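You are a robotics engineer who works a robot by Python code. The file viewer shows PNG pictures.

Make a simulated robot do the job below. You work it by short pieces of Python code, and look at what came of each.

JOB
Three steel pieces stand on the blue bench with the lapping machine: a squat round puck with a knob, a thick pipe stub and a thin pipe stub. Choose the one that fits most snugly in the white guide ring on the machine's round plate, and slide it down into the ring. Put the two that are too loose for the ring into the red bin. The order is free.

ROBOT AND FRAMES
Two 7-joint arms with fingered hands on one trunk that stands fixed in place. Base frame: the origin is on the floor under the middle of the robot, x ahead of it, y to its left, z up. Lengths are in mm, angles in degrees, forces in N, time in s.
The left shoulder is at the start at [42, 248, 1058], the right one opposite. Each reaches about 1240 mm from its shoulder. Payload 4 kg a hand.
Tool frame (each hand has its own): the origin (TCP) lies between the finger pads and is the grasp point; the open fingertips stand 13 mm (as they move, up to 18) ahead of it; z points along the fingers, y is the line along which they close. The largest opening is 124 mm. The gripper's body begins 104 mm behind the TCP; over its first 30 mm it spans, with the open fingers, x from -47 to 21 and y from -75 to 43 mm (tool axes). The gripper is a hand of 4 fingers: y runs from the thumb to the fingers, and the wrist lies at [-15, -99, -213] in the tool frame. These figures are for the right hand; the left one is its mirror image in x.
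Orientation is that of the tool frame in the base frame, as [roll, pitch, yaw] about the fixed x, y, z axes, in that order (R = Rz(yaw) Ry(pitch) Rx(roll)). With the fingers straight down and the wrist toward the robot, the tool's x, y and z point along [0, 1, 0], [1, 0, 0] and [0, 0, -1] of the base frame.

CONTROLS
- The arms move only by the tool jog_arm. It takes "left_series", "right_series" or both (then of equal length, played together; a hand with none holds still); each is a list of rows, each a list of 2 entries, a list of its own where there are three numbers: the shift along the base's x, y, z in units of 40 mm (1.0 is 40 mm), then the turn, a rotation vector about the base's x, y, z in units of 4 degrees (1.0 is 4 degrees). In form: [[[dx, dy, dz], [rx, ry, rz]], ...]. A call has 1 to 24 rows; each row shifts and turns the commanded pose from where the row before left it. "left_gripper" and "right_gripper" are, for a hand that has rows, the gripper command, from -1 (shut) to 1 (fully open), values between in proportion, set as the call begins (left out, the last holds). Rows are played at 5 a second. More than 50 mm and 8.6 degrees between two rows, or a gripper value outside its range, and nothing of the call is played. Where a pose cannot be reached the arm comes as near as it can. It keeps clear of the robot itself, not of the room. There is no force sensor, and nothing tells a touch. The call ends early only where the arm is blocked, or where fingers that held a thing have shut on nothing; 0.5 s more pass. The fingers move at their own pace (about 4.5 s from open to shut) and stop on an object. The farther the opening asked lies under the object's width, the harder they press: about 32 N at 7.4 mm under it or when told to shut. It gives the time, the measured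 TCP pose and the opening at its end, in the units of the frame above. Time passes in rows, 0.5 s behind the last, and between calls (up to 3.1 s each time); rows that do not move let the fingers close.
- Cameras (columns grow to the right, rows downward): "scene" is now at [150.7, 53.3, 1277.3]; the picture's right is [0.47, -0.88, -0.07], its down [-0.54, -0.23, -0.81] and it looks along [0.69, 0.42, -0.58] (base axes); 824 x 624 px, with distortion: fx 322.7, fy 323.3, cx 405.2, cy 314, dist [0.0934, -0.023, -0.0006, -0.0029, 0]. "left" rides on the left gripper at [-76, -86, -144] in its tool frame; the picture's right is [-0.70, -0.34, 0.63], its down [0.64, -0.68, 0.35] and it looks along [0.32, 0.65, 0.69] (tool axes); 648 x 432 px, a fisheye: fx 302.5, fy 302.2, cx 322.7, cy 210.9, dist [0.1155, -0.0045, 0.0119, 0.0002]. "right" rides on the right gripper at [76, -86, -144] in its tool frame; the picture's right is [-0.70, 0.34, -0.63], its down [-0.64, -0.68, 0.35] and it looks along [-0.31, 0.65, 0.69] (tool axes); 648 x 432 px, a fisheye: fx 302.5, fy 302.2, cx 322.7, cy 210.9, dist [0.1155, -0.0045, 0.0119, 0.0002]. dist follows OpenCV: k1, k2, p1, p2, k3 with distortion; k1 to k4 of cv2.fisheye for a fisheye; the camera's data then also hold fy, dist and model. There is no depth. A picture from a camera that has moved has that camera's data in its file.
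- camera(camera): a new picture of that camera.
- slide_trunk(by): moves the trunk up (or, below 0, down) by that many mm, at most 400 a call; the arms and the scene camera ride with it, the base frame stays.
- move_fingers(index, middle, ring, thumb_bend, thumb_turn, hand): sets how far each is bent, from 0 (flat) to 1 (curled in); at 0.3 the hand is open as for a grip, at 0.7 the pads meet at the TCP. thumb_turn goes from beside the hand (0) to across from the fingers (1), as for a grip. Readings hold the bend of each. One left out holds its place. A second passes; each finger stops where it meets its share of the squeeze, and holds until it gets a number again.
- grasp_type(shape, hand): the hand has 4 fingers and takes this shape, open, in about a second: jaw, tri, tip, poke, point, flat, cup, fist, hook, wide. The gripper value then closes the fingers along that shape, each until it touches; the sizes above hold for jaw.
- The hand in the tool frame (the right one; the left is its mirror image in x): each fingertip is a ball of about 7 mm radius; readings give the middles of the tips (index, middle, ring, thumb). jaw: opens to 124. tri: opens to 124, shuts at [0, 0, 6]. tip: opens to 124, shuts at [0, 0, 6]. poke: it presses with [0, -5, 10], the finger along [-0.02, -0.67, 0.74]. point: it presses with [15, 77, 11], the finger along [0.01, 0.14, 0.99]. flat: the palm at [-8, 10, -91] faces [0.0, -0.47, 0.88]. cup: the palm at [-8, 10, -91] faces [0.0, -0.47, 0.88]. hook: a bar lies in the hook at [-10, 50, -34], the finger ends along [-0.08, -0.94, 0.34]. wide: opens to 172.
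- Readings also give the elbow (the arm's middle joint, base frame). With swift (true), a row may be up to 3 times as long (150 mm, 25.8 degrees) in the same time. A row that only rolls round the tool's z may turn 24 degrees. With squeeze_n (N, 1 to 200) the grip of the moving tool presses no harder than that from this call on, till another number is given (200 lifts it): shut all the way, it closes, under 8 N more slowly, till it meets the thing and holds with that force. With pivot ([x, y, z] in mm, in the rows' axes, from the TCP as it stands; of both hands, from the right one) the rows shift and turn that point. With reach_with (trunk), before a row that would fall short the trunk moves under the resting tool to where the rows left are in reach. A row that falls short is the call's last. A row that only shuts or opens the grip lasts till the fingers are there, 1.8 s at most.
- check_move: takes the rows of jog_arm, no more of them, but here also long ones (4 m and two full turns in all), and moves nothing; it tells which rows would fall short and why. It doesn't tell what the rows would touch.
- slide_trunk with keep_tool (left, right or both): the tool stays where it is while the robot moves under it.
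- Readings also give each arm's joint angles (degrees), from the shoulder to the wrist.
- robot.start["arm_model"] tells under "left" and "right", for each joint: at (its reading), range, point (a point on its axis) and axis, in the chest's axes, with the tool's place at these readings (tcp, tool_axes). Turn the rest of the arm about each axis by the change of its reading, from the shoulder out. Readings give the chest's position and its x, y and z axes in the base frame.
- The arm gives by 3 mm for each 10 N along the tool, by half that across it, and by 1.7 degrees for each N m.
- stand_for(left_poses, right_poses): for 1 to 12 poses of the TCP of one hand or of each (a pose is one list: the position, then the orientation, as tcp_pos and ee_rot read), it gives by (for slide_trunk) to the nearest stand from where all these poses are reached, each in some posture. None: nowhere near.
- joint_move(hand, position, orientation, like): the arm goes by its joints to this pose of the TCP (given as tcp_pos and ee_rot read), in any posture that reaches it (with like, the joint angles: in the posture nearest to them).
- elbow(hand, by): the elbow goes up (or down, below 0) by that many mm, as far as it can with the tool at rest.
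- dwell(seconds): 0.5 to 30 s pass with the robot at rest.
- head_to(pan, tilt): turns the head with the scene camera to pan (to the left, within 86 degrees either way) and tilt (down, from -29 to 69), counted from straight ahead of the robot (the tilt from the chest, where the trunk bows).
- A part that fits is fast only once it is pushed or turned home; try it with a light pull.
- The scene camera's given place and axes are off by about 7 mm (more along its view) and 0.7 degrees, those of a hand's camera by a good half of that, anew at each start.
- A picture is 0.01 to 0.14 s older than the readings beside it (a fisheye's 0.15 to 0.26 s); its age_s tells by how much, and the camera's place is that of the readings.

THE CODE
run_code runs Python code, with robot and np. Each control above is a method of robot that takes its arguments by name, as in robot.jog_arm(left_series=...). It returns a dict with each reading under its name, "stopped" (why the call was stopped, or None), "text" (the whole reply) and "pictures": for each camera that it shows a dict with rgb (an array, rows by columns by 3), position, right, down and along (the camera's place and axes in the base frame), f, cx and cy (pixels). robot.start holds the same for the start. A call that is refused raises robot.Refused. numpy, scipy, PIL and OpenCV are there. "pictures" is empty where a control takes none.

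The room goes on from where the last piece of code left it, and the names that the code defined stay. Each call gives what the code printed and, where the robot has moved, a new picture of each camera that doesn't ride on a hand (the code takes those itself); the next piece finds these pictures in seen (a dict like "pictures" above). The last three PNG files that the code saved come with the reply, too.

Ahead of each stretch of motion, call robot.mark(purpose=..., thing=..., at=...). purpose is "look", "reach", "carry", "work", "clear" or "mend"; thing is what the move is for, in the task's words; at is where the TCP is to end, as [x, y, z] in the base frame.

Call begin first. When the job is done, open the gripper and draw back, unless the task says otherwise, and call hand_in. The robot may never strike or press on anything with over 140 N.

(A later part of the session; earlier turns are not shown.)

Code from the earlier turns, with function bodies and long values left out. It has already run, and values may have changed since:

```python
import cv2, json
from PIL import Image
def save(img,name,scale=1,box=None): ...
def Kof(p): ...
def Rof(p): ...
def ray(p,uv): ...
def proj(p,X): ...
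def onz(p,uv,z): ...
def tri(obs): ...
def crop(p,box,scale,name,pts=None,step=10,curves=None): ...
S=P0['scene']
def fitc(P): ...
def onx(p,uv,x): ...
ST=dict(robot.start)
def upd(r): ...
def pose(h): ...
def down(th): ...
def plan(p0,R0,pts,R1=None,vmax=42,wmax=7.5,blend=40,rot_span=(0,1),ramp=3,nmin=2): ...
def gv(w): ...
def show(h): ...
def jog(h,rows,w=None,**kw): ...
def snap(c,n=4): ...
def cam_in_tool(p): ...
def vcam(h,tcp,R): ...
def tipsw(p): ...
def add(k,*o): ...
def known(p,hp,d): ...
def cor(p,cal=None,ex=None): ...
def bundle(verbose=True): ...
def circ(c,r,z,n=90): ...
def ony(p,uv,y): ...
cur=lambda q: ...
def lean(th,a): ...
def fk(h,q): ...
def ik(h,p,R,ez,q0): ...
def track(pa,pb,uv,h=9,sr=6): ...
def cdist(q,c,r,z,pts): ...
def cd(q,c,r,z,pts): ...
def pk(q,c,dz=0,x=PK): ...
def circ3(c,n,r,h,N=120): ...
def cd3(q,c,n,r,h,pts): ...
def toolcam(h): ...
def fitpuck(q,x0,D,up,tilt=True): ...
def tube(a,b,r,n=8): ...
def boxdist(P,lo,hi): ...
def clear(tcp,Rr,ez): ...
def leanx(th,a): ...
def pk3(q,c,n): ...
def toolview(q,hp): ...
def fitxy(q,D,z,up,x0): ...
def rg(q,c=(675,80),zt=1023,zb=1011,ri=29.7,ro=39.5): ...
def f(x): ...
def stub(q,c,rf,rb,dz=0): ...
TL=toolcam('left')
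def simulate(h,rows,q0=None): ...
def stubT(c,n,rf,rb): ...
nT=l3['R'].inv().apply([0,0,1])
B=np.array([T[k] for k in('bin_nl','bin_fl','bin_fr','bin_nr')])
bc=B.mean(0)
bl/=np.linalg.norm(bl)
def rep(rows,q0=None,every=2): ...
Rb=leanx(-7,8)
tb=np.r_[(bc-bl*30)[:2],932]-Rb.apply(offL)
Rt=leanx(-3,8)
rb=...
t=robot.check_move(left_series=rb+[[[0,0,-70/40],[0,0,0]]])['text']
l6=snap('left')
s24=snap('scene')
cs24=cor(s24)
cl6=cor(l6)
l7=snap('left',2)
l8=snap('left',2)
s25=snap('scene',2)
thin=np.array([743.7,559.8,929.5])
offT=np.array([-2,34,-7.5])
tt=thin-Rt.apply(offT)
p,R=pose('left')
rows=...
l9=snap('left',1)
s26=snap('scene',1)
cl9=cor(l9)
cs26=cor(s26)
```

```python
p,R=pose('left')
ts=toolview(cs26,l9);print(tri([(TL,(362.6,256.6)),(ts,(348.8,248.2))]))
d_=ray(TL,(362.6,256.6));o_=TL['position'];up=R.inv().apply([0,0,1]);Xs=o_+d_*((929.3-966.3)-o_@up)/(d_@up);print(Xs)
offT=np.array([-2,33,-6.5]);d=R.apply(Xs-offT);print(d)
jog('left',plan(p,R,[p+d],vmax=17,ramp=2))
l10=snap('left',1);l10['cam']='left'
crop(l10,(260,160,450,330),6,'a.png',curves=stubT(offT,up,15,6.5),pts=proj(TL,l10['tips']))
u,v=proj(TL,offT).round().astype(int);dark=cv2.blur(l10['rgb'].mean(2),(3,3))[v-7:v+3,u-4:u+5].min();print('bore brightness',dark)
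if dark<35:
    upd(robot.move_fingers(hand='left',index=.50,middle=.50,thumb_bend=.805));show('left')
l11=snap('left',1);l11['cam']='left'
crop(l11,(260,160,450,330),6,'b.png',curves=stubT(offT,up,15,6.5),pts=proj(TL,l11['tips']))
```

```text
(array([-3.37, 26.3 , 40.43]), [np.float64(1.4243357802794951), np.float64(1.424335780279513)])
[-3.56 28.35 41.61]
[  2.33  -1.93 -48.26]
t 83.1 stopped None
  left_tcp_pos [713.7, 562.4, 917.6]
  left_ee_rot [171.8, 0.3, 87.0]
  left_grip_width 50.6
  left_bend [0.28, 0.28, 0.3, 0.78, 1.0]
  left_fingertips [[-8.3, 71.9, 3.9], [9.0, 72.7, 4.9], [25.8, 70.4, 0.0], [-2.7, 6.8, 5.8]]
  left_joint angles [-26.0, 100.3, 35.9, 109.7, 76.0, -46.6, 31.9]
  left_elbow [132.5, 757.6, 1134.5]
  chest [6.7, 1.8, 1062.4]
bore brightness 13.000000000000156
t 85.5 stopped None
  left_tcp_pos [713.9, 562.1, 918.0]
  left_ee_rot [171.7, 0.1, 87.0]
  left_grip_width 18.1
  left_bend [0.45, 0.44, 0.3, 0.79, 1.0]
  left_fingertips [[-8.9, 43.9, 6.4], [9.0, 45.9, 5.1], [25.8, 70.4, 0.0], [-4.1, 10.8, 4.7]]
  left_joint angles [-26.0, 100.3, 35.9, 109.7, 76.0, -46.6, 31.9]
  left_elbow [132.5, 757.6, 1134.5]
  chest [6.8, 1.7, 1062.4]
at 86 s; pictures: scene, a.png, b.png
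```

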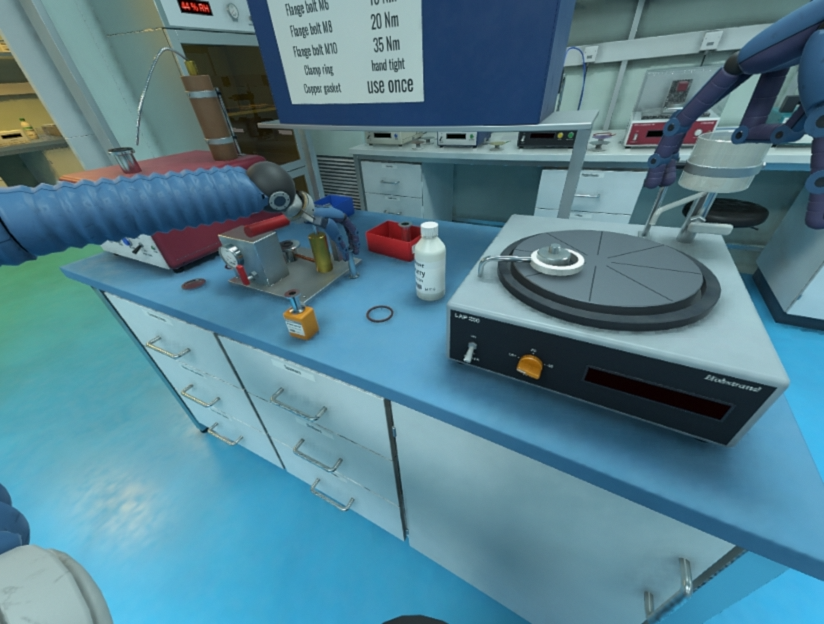

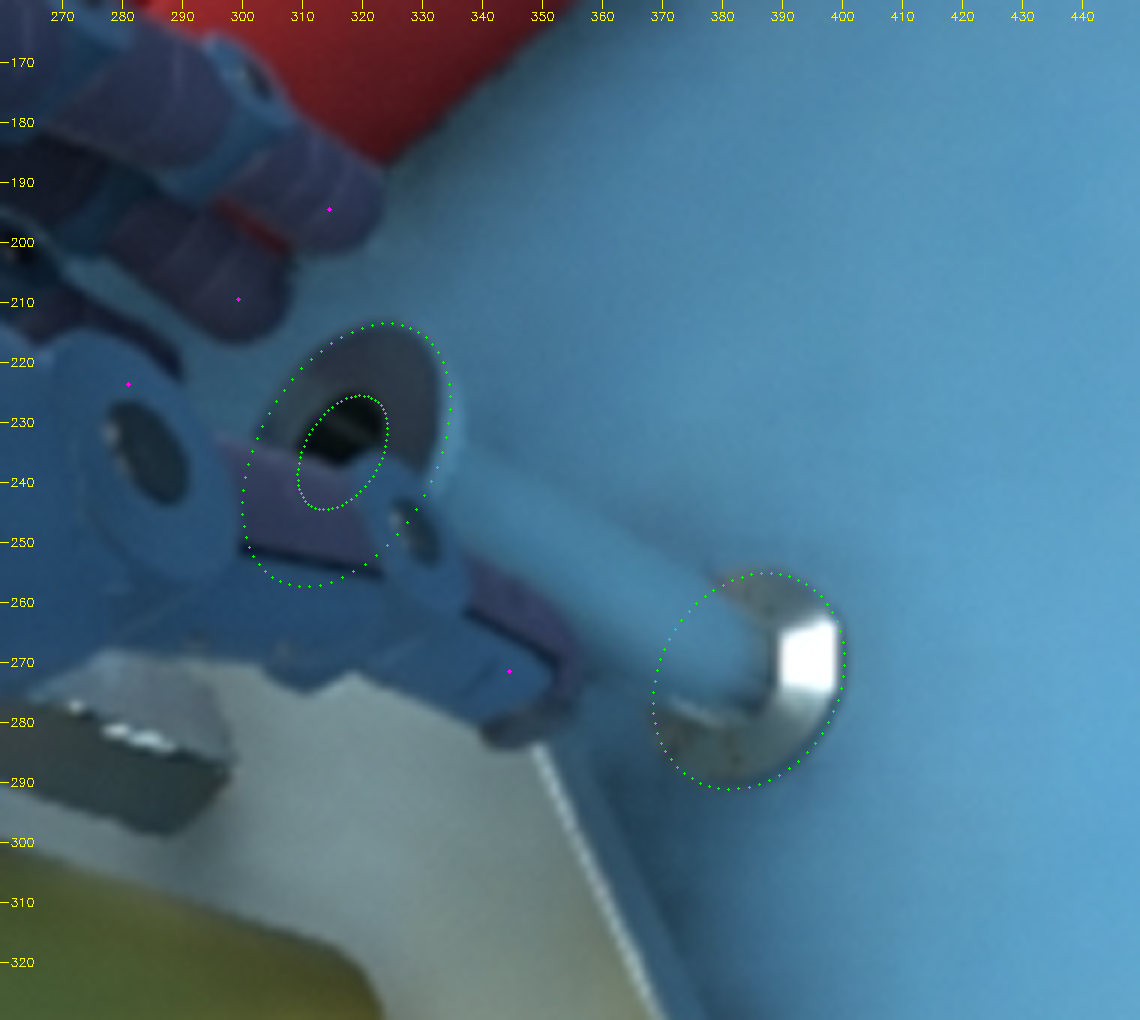

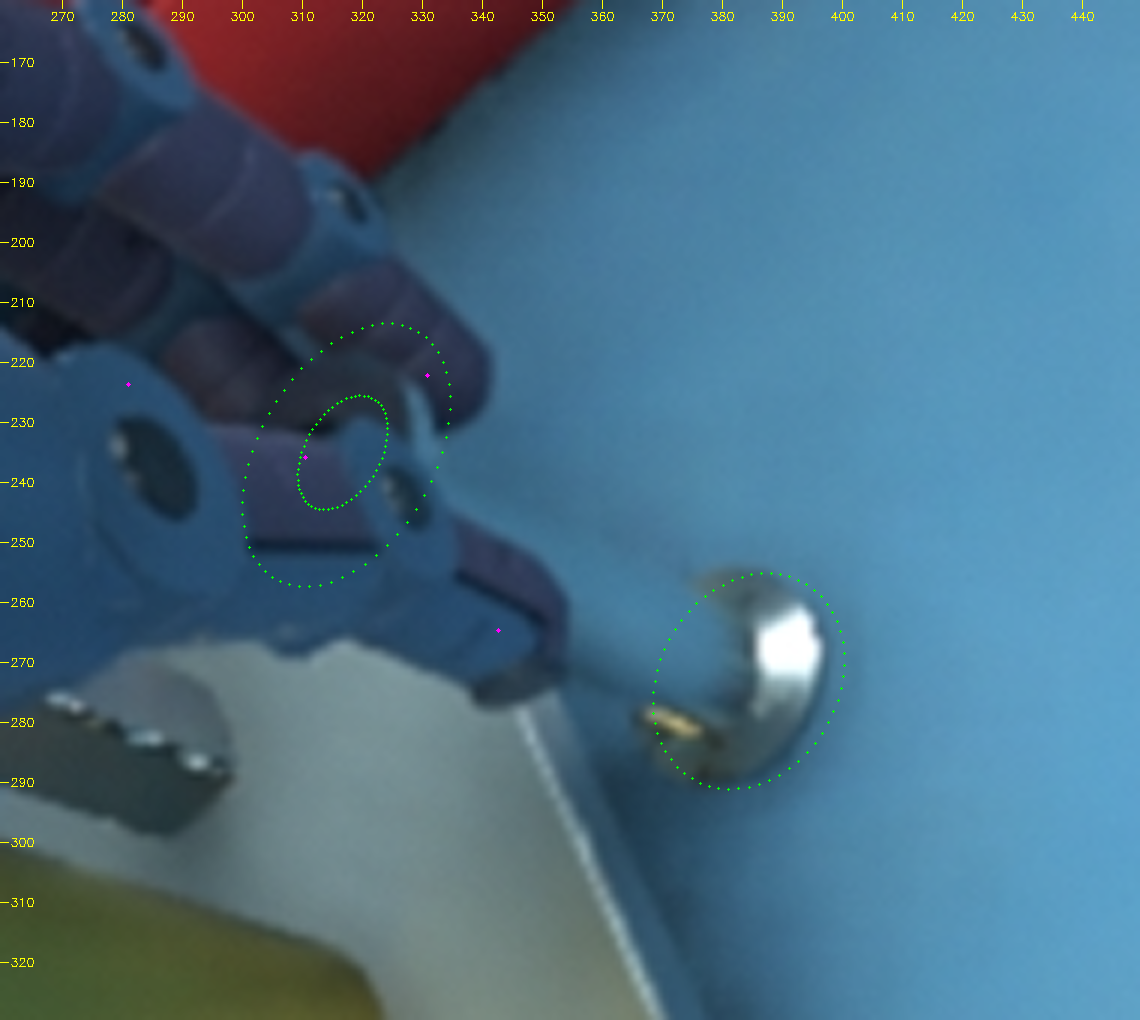

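```python
offT=np.array([-1.5,28.5,-9]);Rb2=leanx(-4,8)
p,R=pose('left')
tb2=np.r_[(bc+bl*32)[:2],0]-Rb2.apply(offT);tb2[2]=p[2]+3.5;print(tb2)
robot.mark(purpose='carry',thing='thin pipe stub',at=tb2.round().tolist())
rows=plan(p,R,[(p[0],p[1]-3,1015),(tb2[0],tb2[1],1015),(tb2[0],tb2[1],988)],Rb2,blend=[40,20],rot_span=(.3,.9),vmax=32,ramp=4)
jog('left',rows)
l12=snap('left',1);l12['cam']='left';s27=snap('scene',1);s27['cam']='scene';cs27=cor(s27);cl12=cor(l12)
crop(l12,(260,140,500,350),5,'a.png',step=10,curves=stubT([-2,33,-6.5],up,15,6.5),pts=proj(cl12,B))
crop(s27,(345,165,440,270),10,'b.png')
```

```text
[911.8  564.33 921.5 ]
t 90.0 stopped None
  left_tcp_pos [911.1, 563.3, 987.1]
  left_ee_rot [172.0, -0.1, 86.2]
  left_grip_width 17.2
  left_bend [0.46, 0.45, 0.3, 0.8, 1.0]
  left_fingertips [[-9.2, 42.4, 6.9], [9.6, 44.8, 4.8], [25.8, 70.4, 0.0], [-3.3, 10.8, 6.2]]
  left_joint angles [-42.3, 124.4, 44.7, 78.8, 101.7, -38.8, 15.3]
  left_elbow [307.7, 662.4, 1235.8]
  chest [10.3, 2.3, 1063.2]
at 91 s; pictures: scene, a.png, b.png
```

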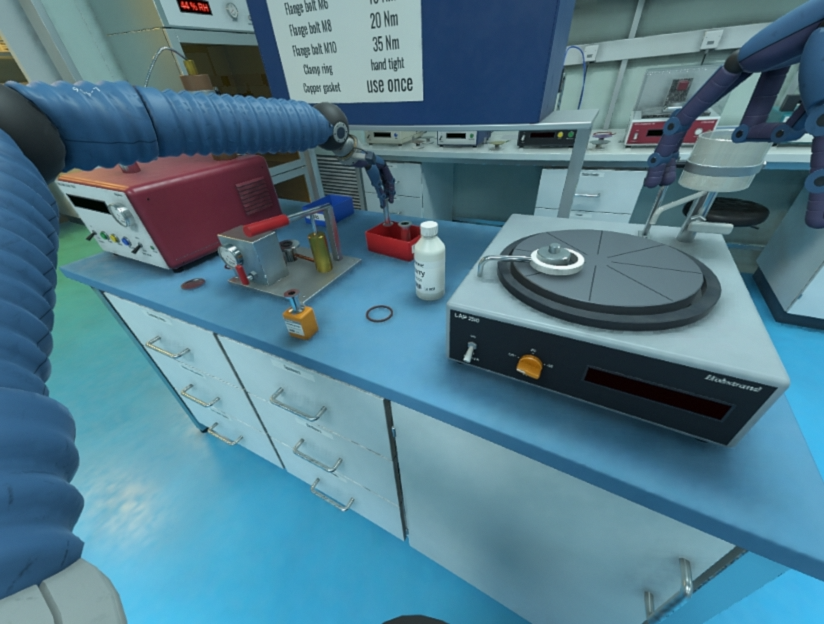

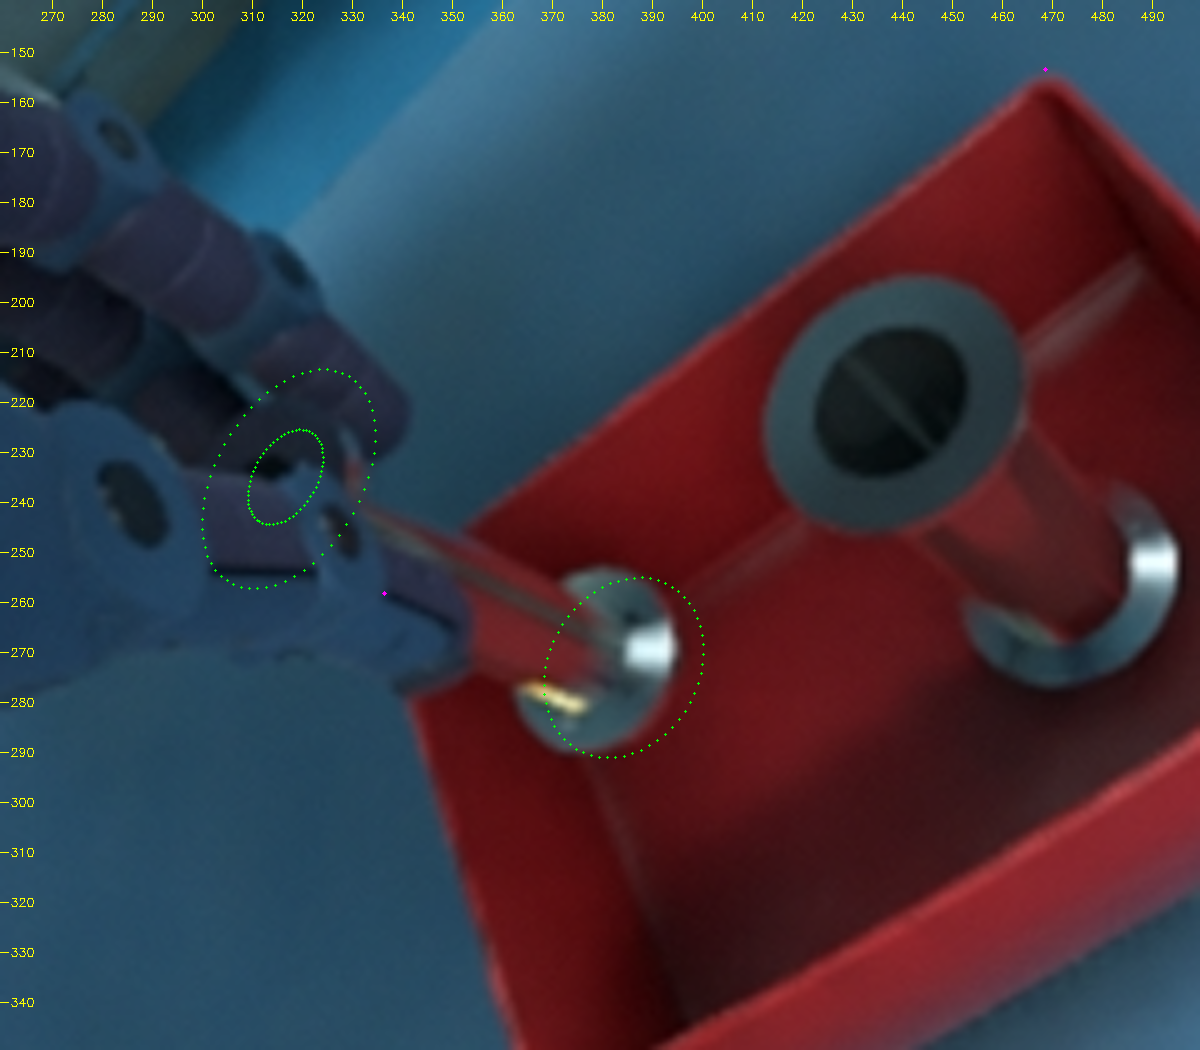

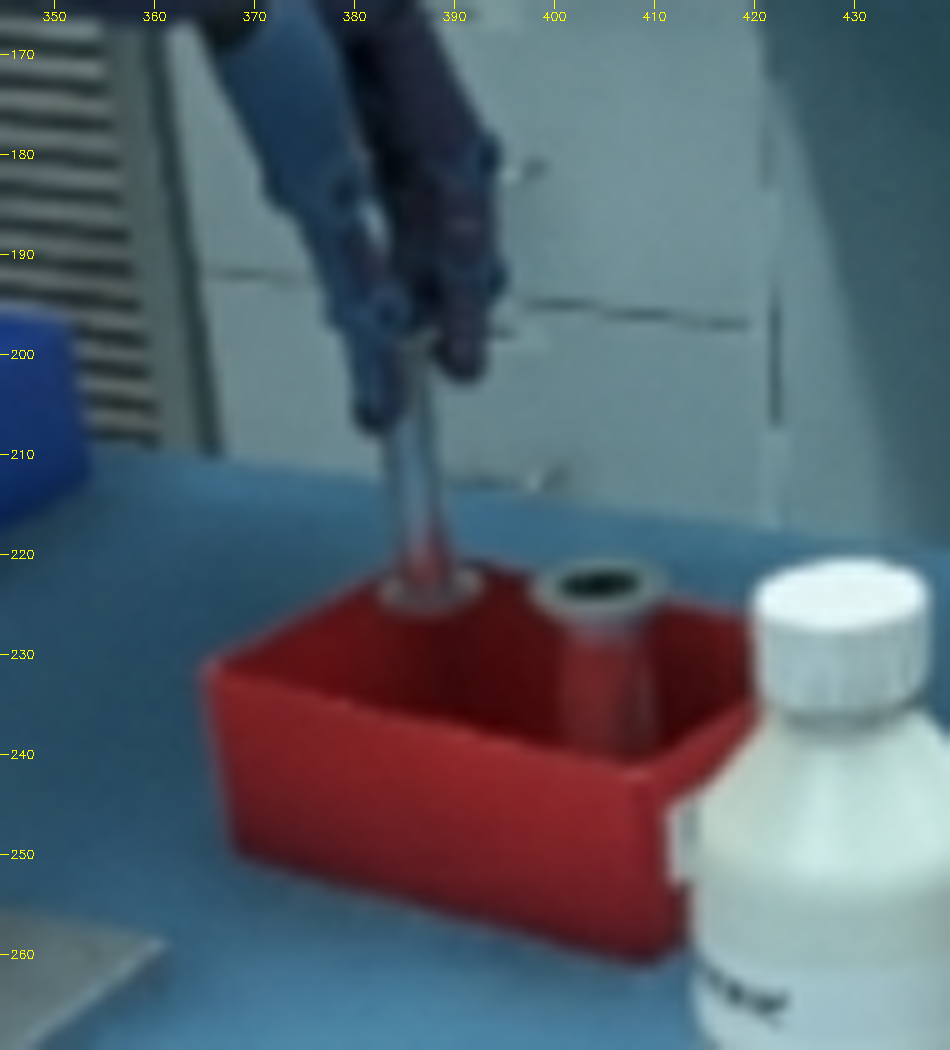

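```python
Xk,e=tri([(cl12,(437.8,220)),(cs27,(404.5,223))]);print('thick top',Xk,e)
Xb,e=tri([(cl12,(378.5,271.5)),(cs27,(387.6,223.3))]);print('thin foot',Xb,e)
X0,e=tri([(cl9,(414,285)),(cs26,(353.8,275.5))]);print('thin foot on bench',X0,e)
dz=Xb[2]-(X0[2]+np.clip(Xk[2]-929.7,2,5));print(dz)
dz=float(np.clip(dz+.7,65,71))
p,R=pose('left')
jog('left',plan(p,R,[p+[0,0,-dz]],vmax=20,ramp=3))
l13=snap('left',1);l13['cam']='left'
robot.mark(purpose='clear',thing='thin pipe stub',at=[720,490,1120])
upd(robot.move_fingers(hand='left',index=.33,middle=.33,thumb_bend=.76));show('left')
l14=snap('left',1);l14['cam']='left'
crop(l13,(260,140,500,350),5,'a.png',step=10,curves=stubT([-2,33,-6.5],up,15,6.5))
crop(l14,(260,140,500,350),5,'b.png',step=10,curves=stubT([-2,33,-6.5],up,15,6.5))
```

```text
thick top [933.12 501.62 932.97] [np.float64(0.20317393849447837), np.float64(0.20317393849452572)]
thin foot [942.1  564.04 921.06] [np.float64(0.3135196381787994), np.float64(0.3135196381789377)]
thin foot on bench [742.18 559.83 851.48] [np.float64(0.3704513290261618), np.float64(0.37045132902600714)]
66.30813131210255
t 94.7 stopped None
  left_tcp_pos [911.2, 563.5, 922.0]
  left_ee_rot [172.0, -0.1, 86.2]
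  left_grip_width 17.2
  left_bend [0.46, 0.45, 0.3, 0.8, 1.0]
  left_fingertips [[-8.6, 42.7, 6.1], [9.6, 44.8, 4.8], [25.8, 70.4, 0.0], [-2.3, 10.2, 5.5]]
  left_joint angles [-45.7, 124.1, 42.6, 80.2, 98.9, -33.3, 18.0]
  left_elbow [312.1, 665.3, 1219.6]
  chest [10.2, 2.3, 1063.3]
t 96.7 stopped None
  left_tcp_pos [911.2, 564.7, 920.3]
  left_ee_rot [172.0, -0.1, 86.2]
  left_grip_width 42.9
  left_bend [0.33, 0.33, 0.3, 0.75, 1.0]
  left_fingertips [[-8.1, 64.9, 4.5], [9.0, 64.1, 5.1], [25.8, 70.4, 0.0], [-1.4, 6.0, 4.4]]
  left_joint angles [-45.7, 124.0, 42.6, 80.2, 98.9, -33.3, 18.0]
  left_elbow [310.5, 665.7, 1215.2]
  chest [10.3, 2.3, 1063.2]
at 98 s; pictures: scene, a.png, b.png
```

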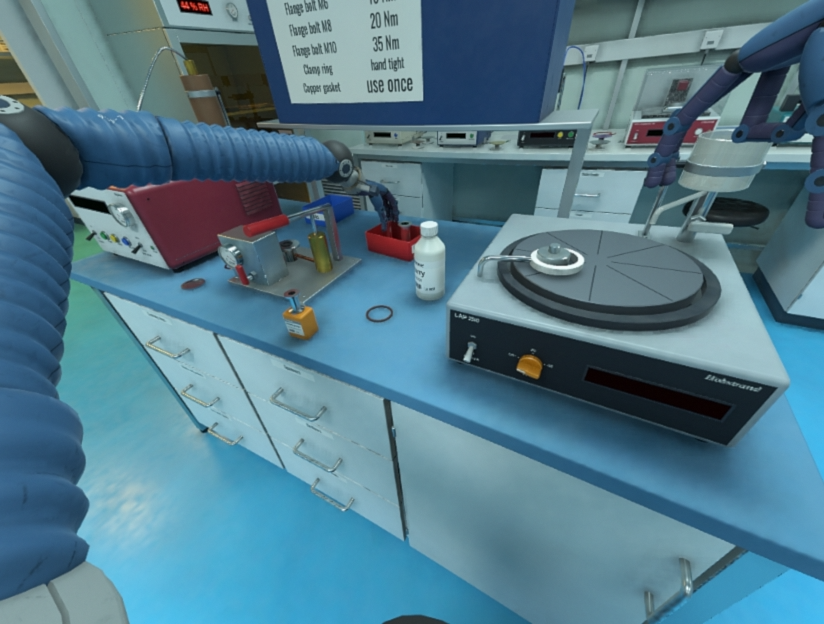

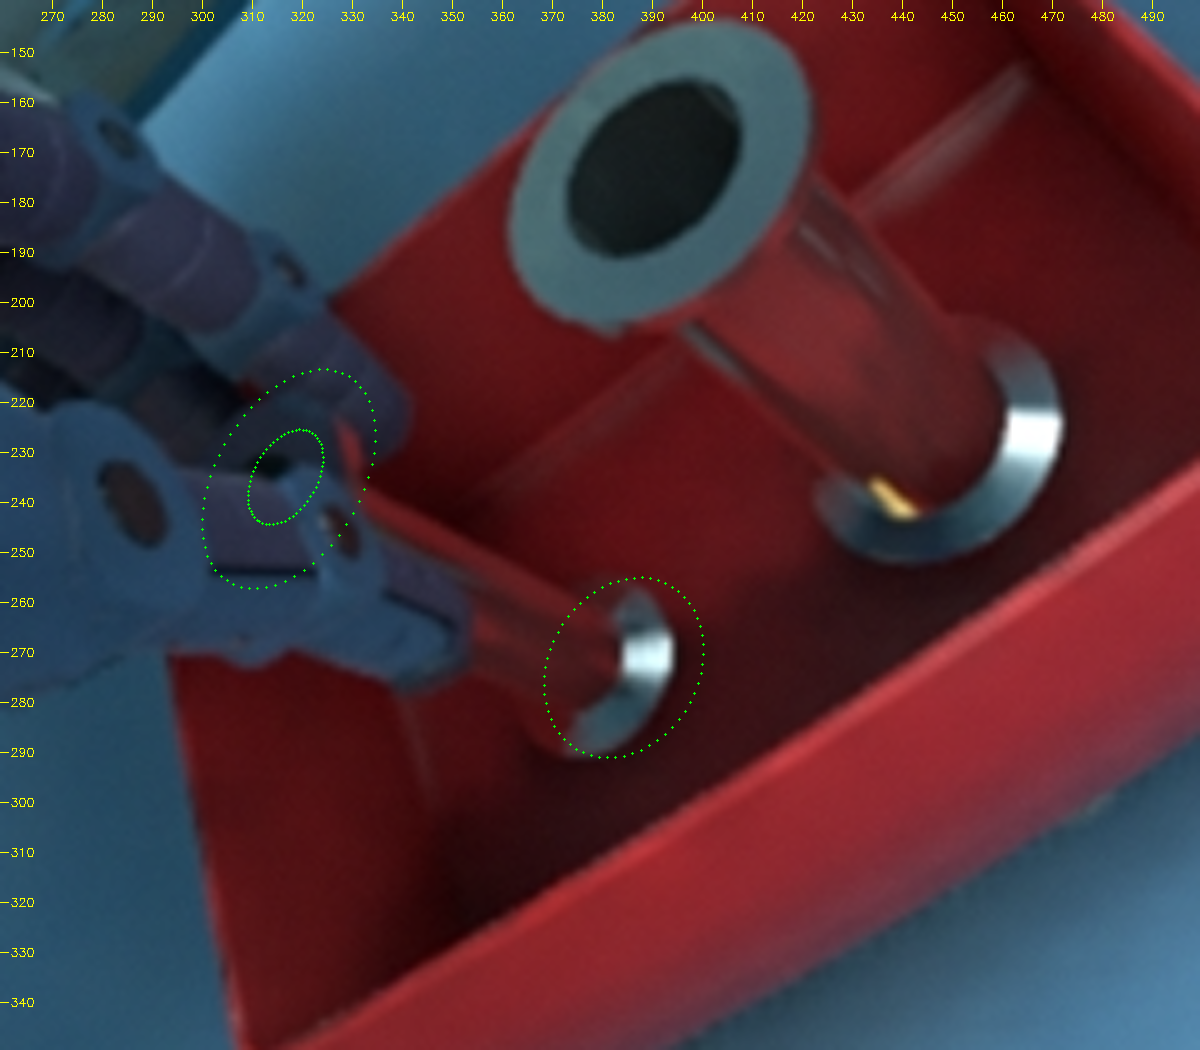

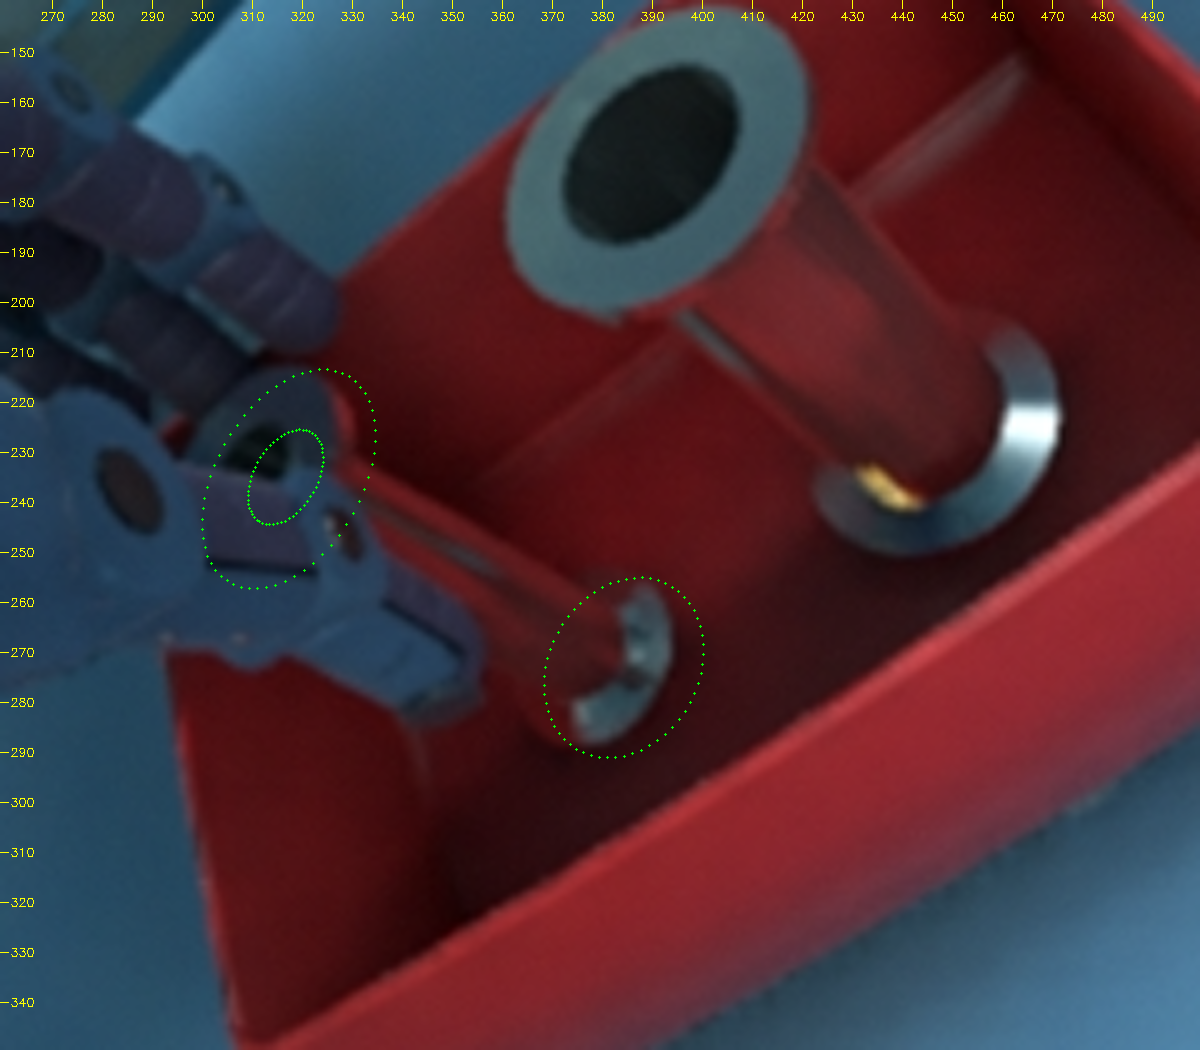

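```python
p,R=pose('left')
robot.mark(purpose='clear',thing='thin pipe stub',at=[760,530,1120])
rows=[[[-3/40,0,2/40],[0,0,0]]]+plan(p+[-3,0,2],R,[p+[-5,0,65]],vmax=25,ramp=2)
rows2=plan(p+[-5,0,65],R,[(760,530,1120)],vmax=30)
t=robot.check_move(left_series=rows+rows2)['text'];print(t);assert t.startswith('every')
jog('left',rows)
jog('left',rows2,w=124)
l15=snap('left',1);l15['cam']='left';s28=snap('scene',1);s28['cam']='scene';r21=snap('right',1)
print(ST['right_grip_width'],ST['right_tcp_pos'])
crop(l15,(0,0,648,432),2,'a.png',step=40)
Image.fromarray(cv2.resize(np.vstack([S['rgb'][190:410,170:630],s28['rgb'][190:410,170:630]]),None,fx=2.7,fy=2.7,interpolation=cv2.INTER_CUBIC)).save('b.png')
crop(r21,(40,40,420,300),3,'c.png',step=40)
```

```text
every row is in reach
left fingertips at the last pose, as now bent (base frame): [[823.0, 517.0, 1124.0], [824.0, 534.0, 1124.0], [831.0, 551.0, 1130.0], [767.0, 527.0, 1116.0]]
t 99.8 stopped None
  left_tcp_pos [905.8, 562.7, 984.8]
  left_ee_rot [172.0, -0.1, 86.2]
  left_grip_width 42.8
  left_bend [0.33, 0.33, 0.3, 0.75, 1.0]
  left_fingertips [[-8.1, 64.9, 4.5], [9.0, 64.1, 5.1], [25.8, 70.4, 0.0], [-1.8, 7.0, 5.3]]
  left_joint angles [-41.6, 124.1, 43.8, 79.7, 101.4, -38.4, 15.9]
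  left_elbow [301.7, 664.1, 1235.3]
  chest [10.2, 2.2, 1063.2]
t 102.5 stopped None
  left_tcp_pos [759.2, 529.3, 1121.8]
  left_ee_rot [172.0, -0.1, 86.2]
  left_grip_width 123.8
  left_bend [0.3, 0.3, 0.3, 0.3, 0.98]
  left_fingertips [[-8.7, 68.8, 5.1], [9.1, 69.7, 5.2], [25.8, 70.4, 0.0], [0.9, -68.6, 1.2]]
  left_joint angles [-20.4, 113.9, 42.7, 98.5, 94.6, -55.1, 24.8]
  left_elbow [179.0, 713.8, 1249.9]
  chest [6.8, 3.1, 1063.3]
116.6 [571.1, -50.0, 1157.6]
at 105 s; pictures: scene, a.png, b.png, c.png
```

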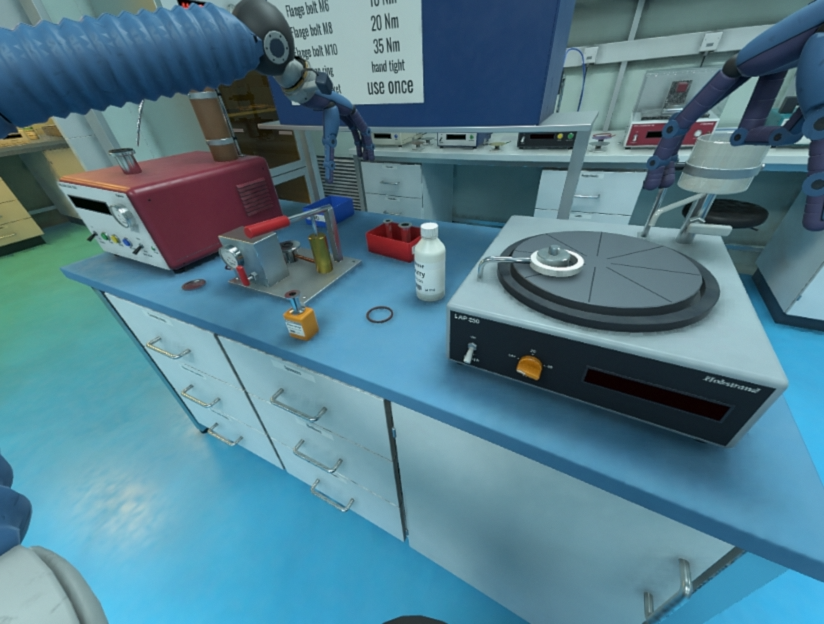

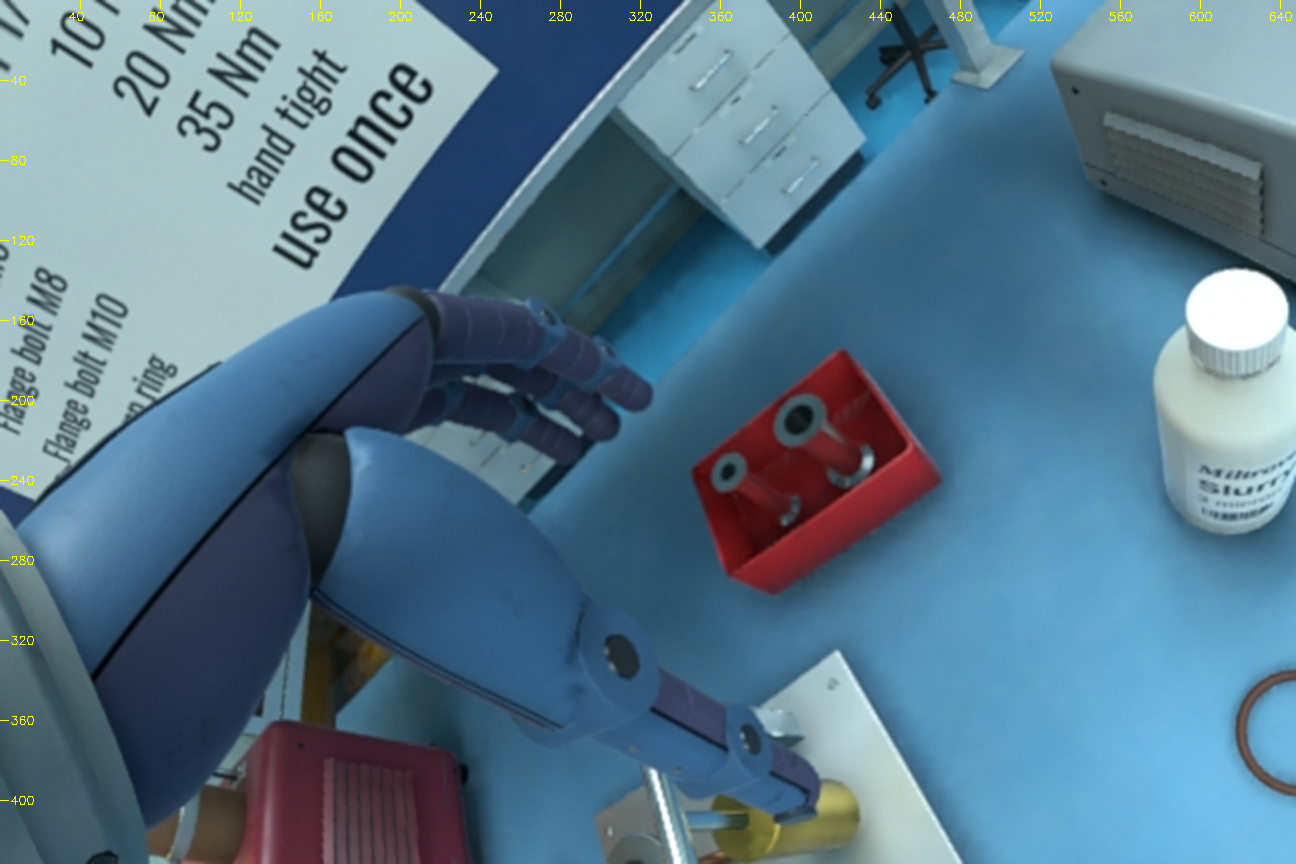

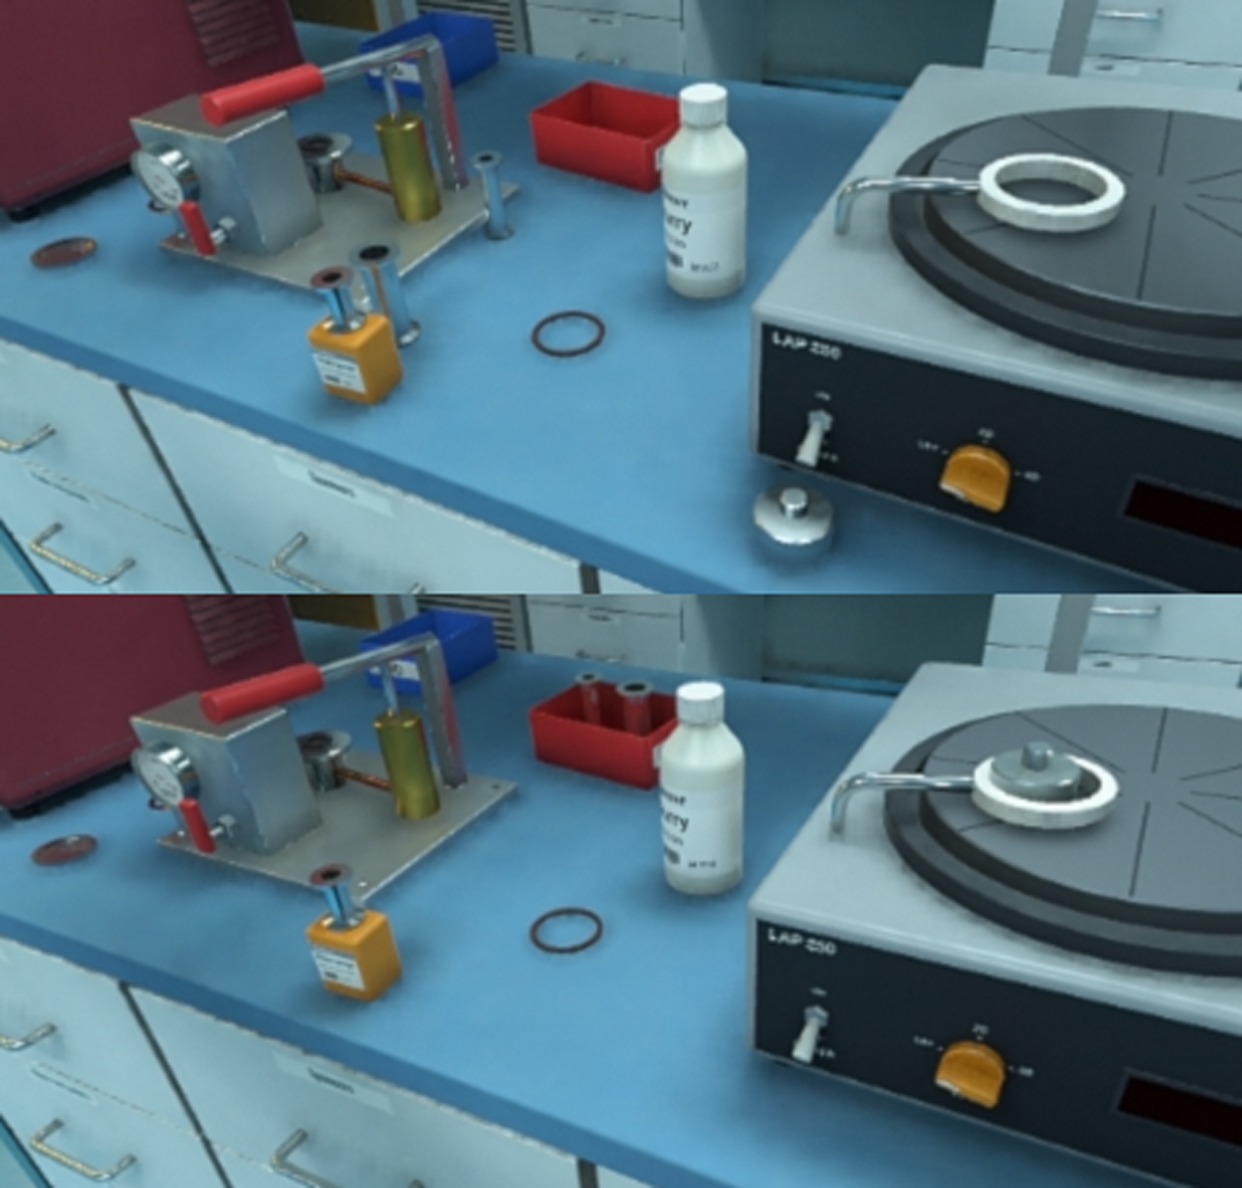

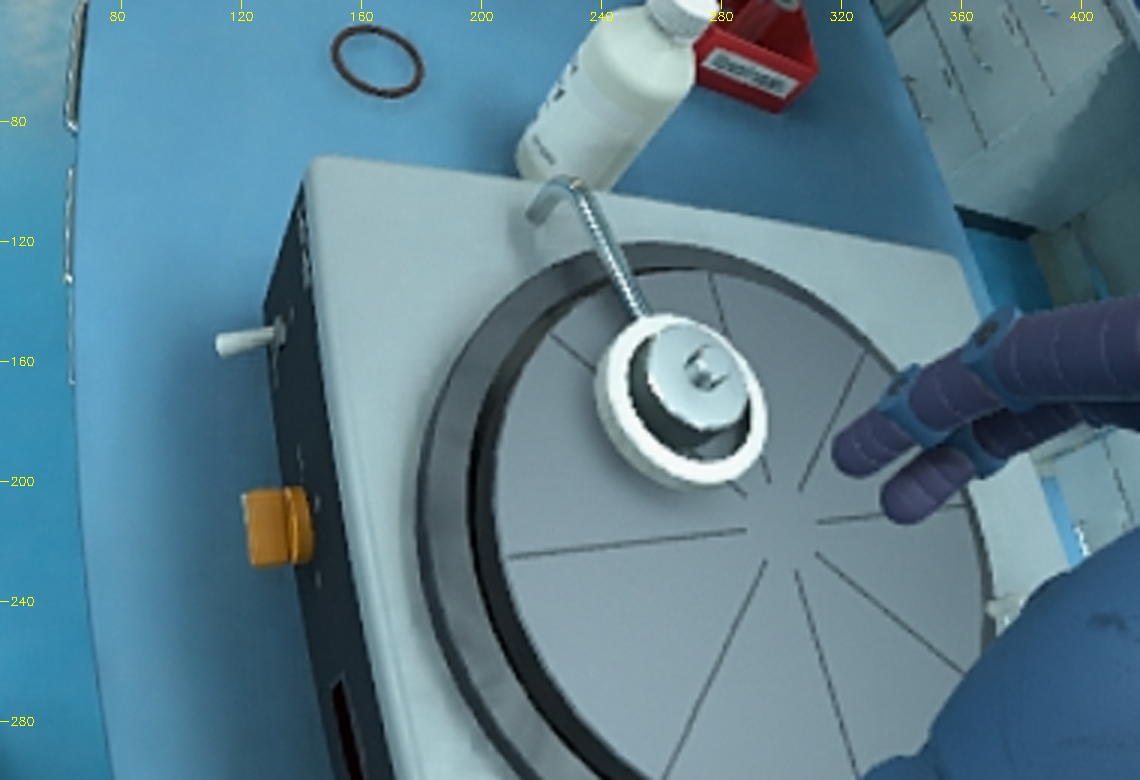

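Request:
hand_in()

```text
Handed in.
```

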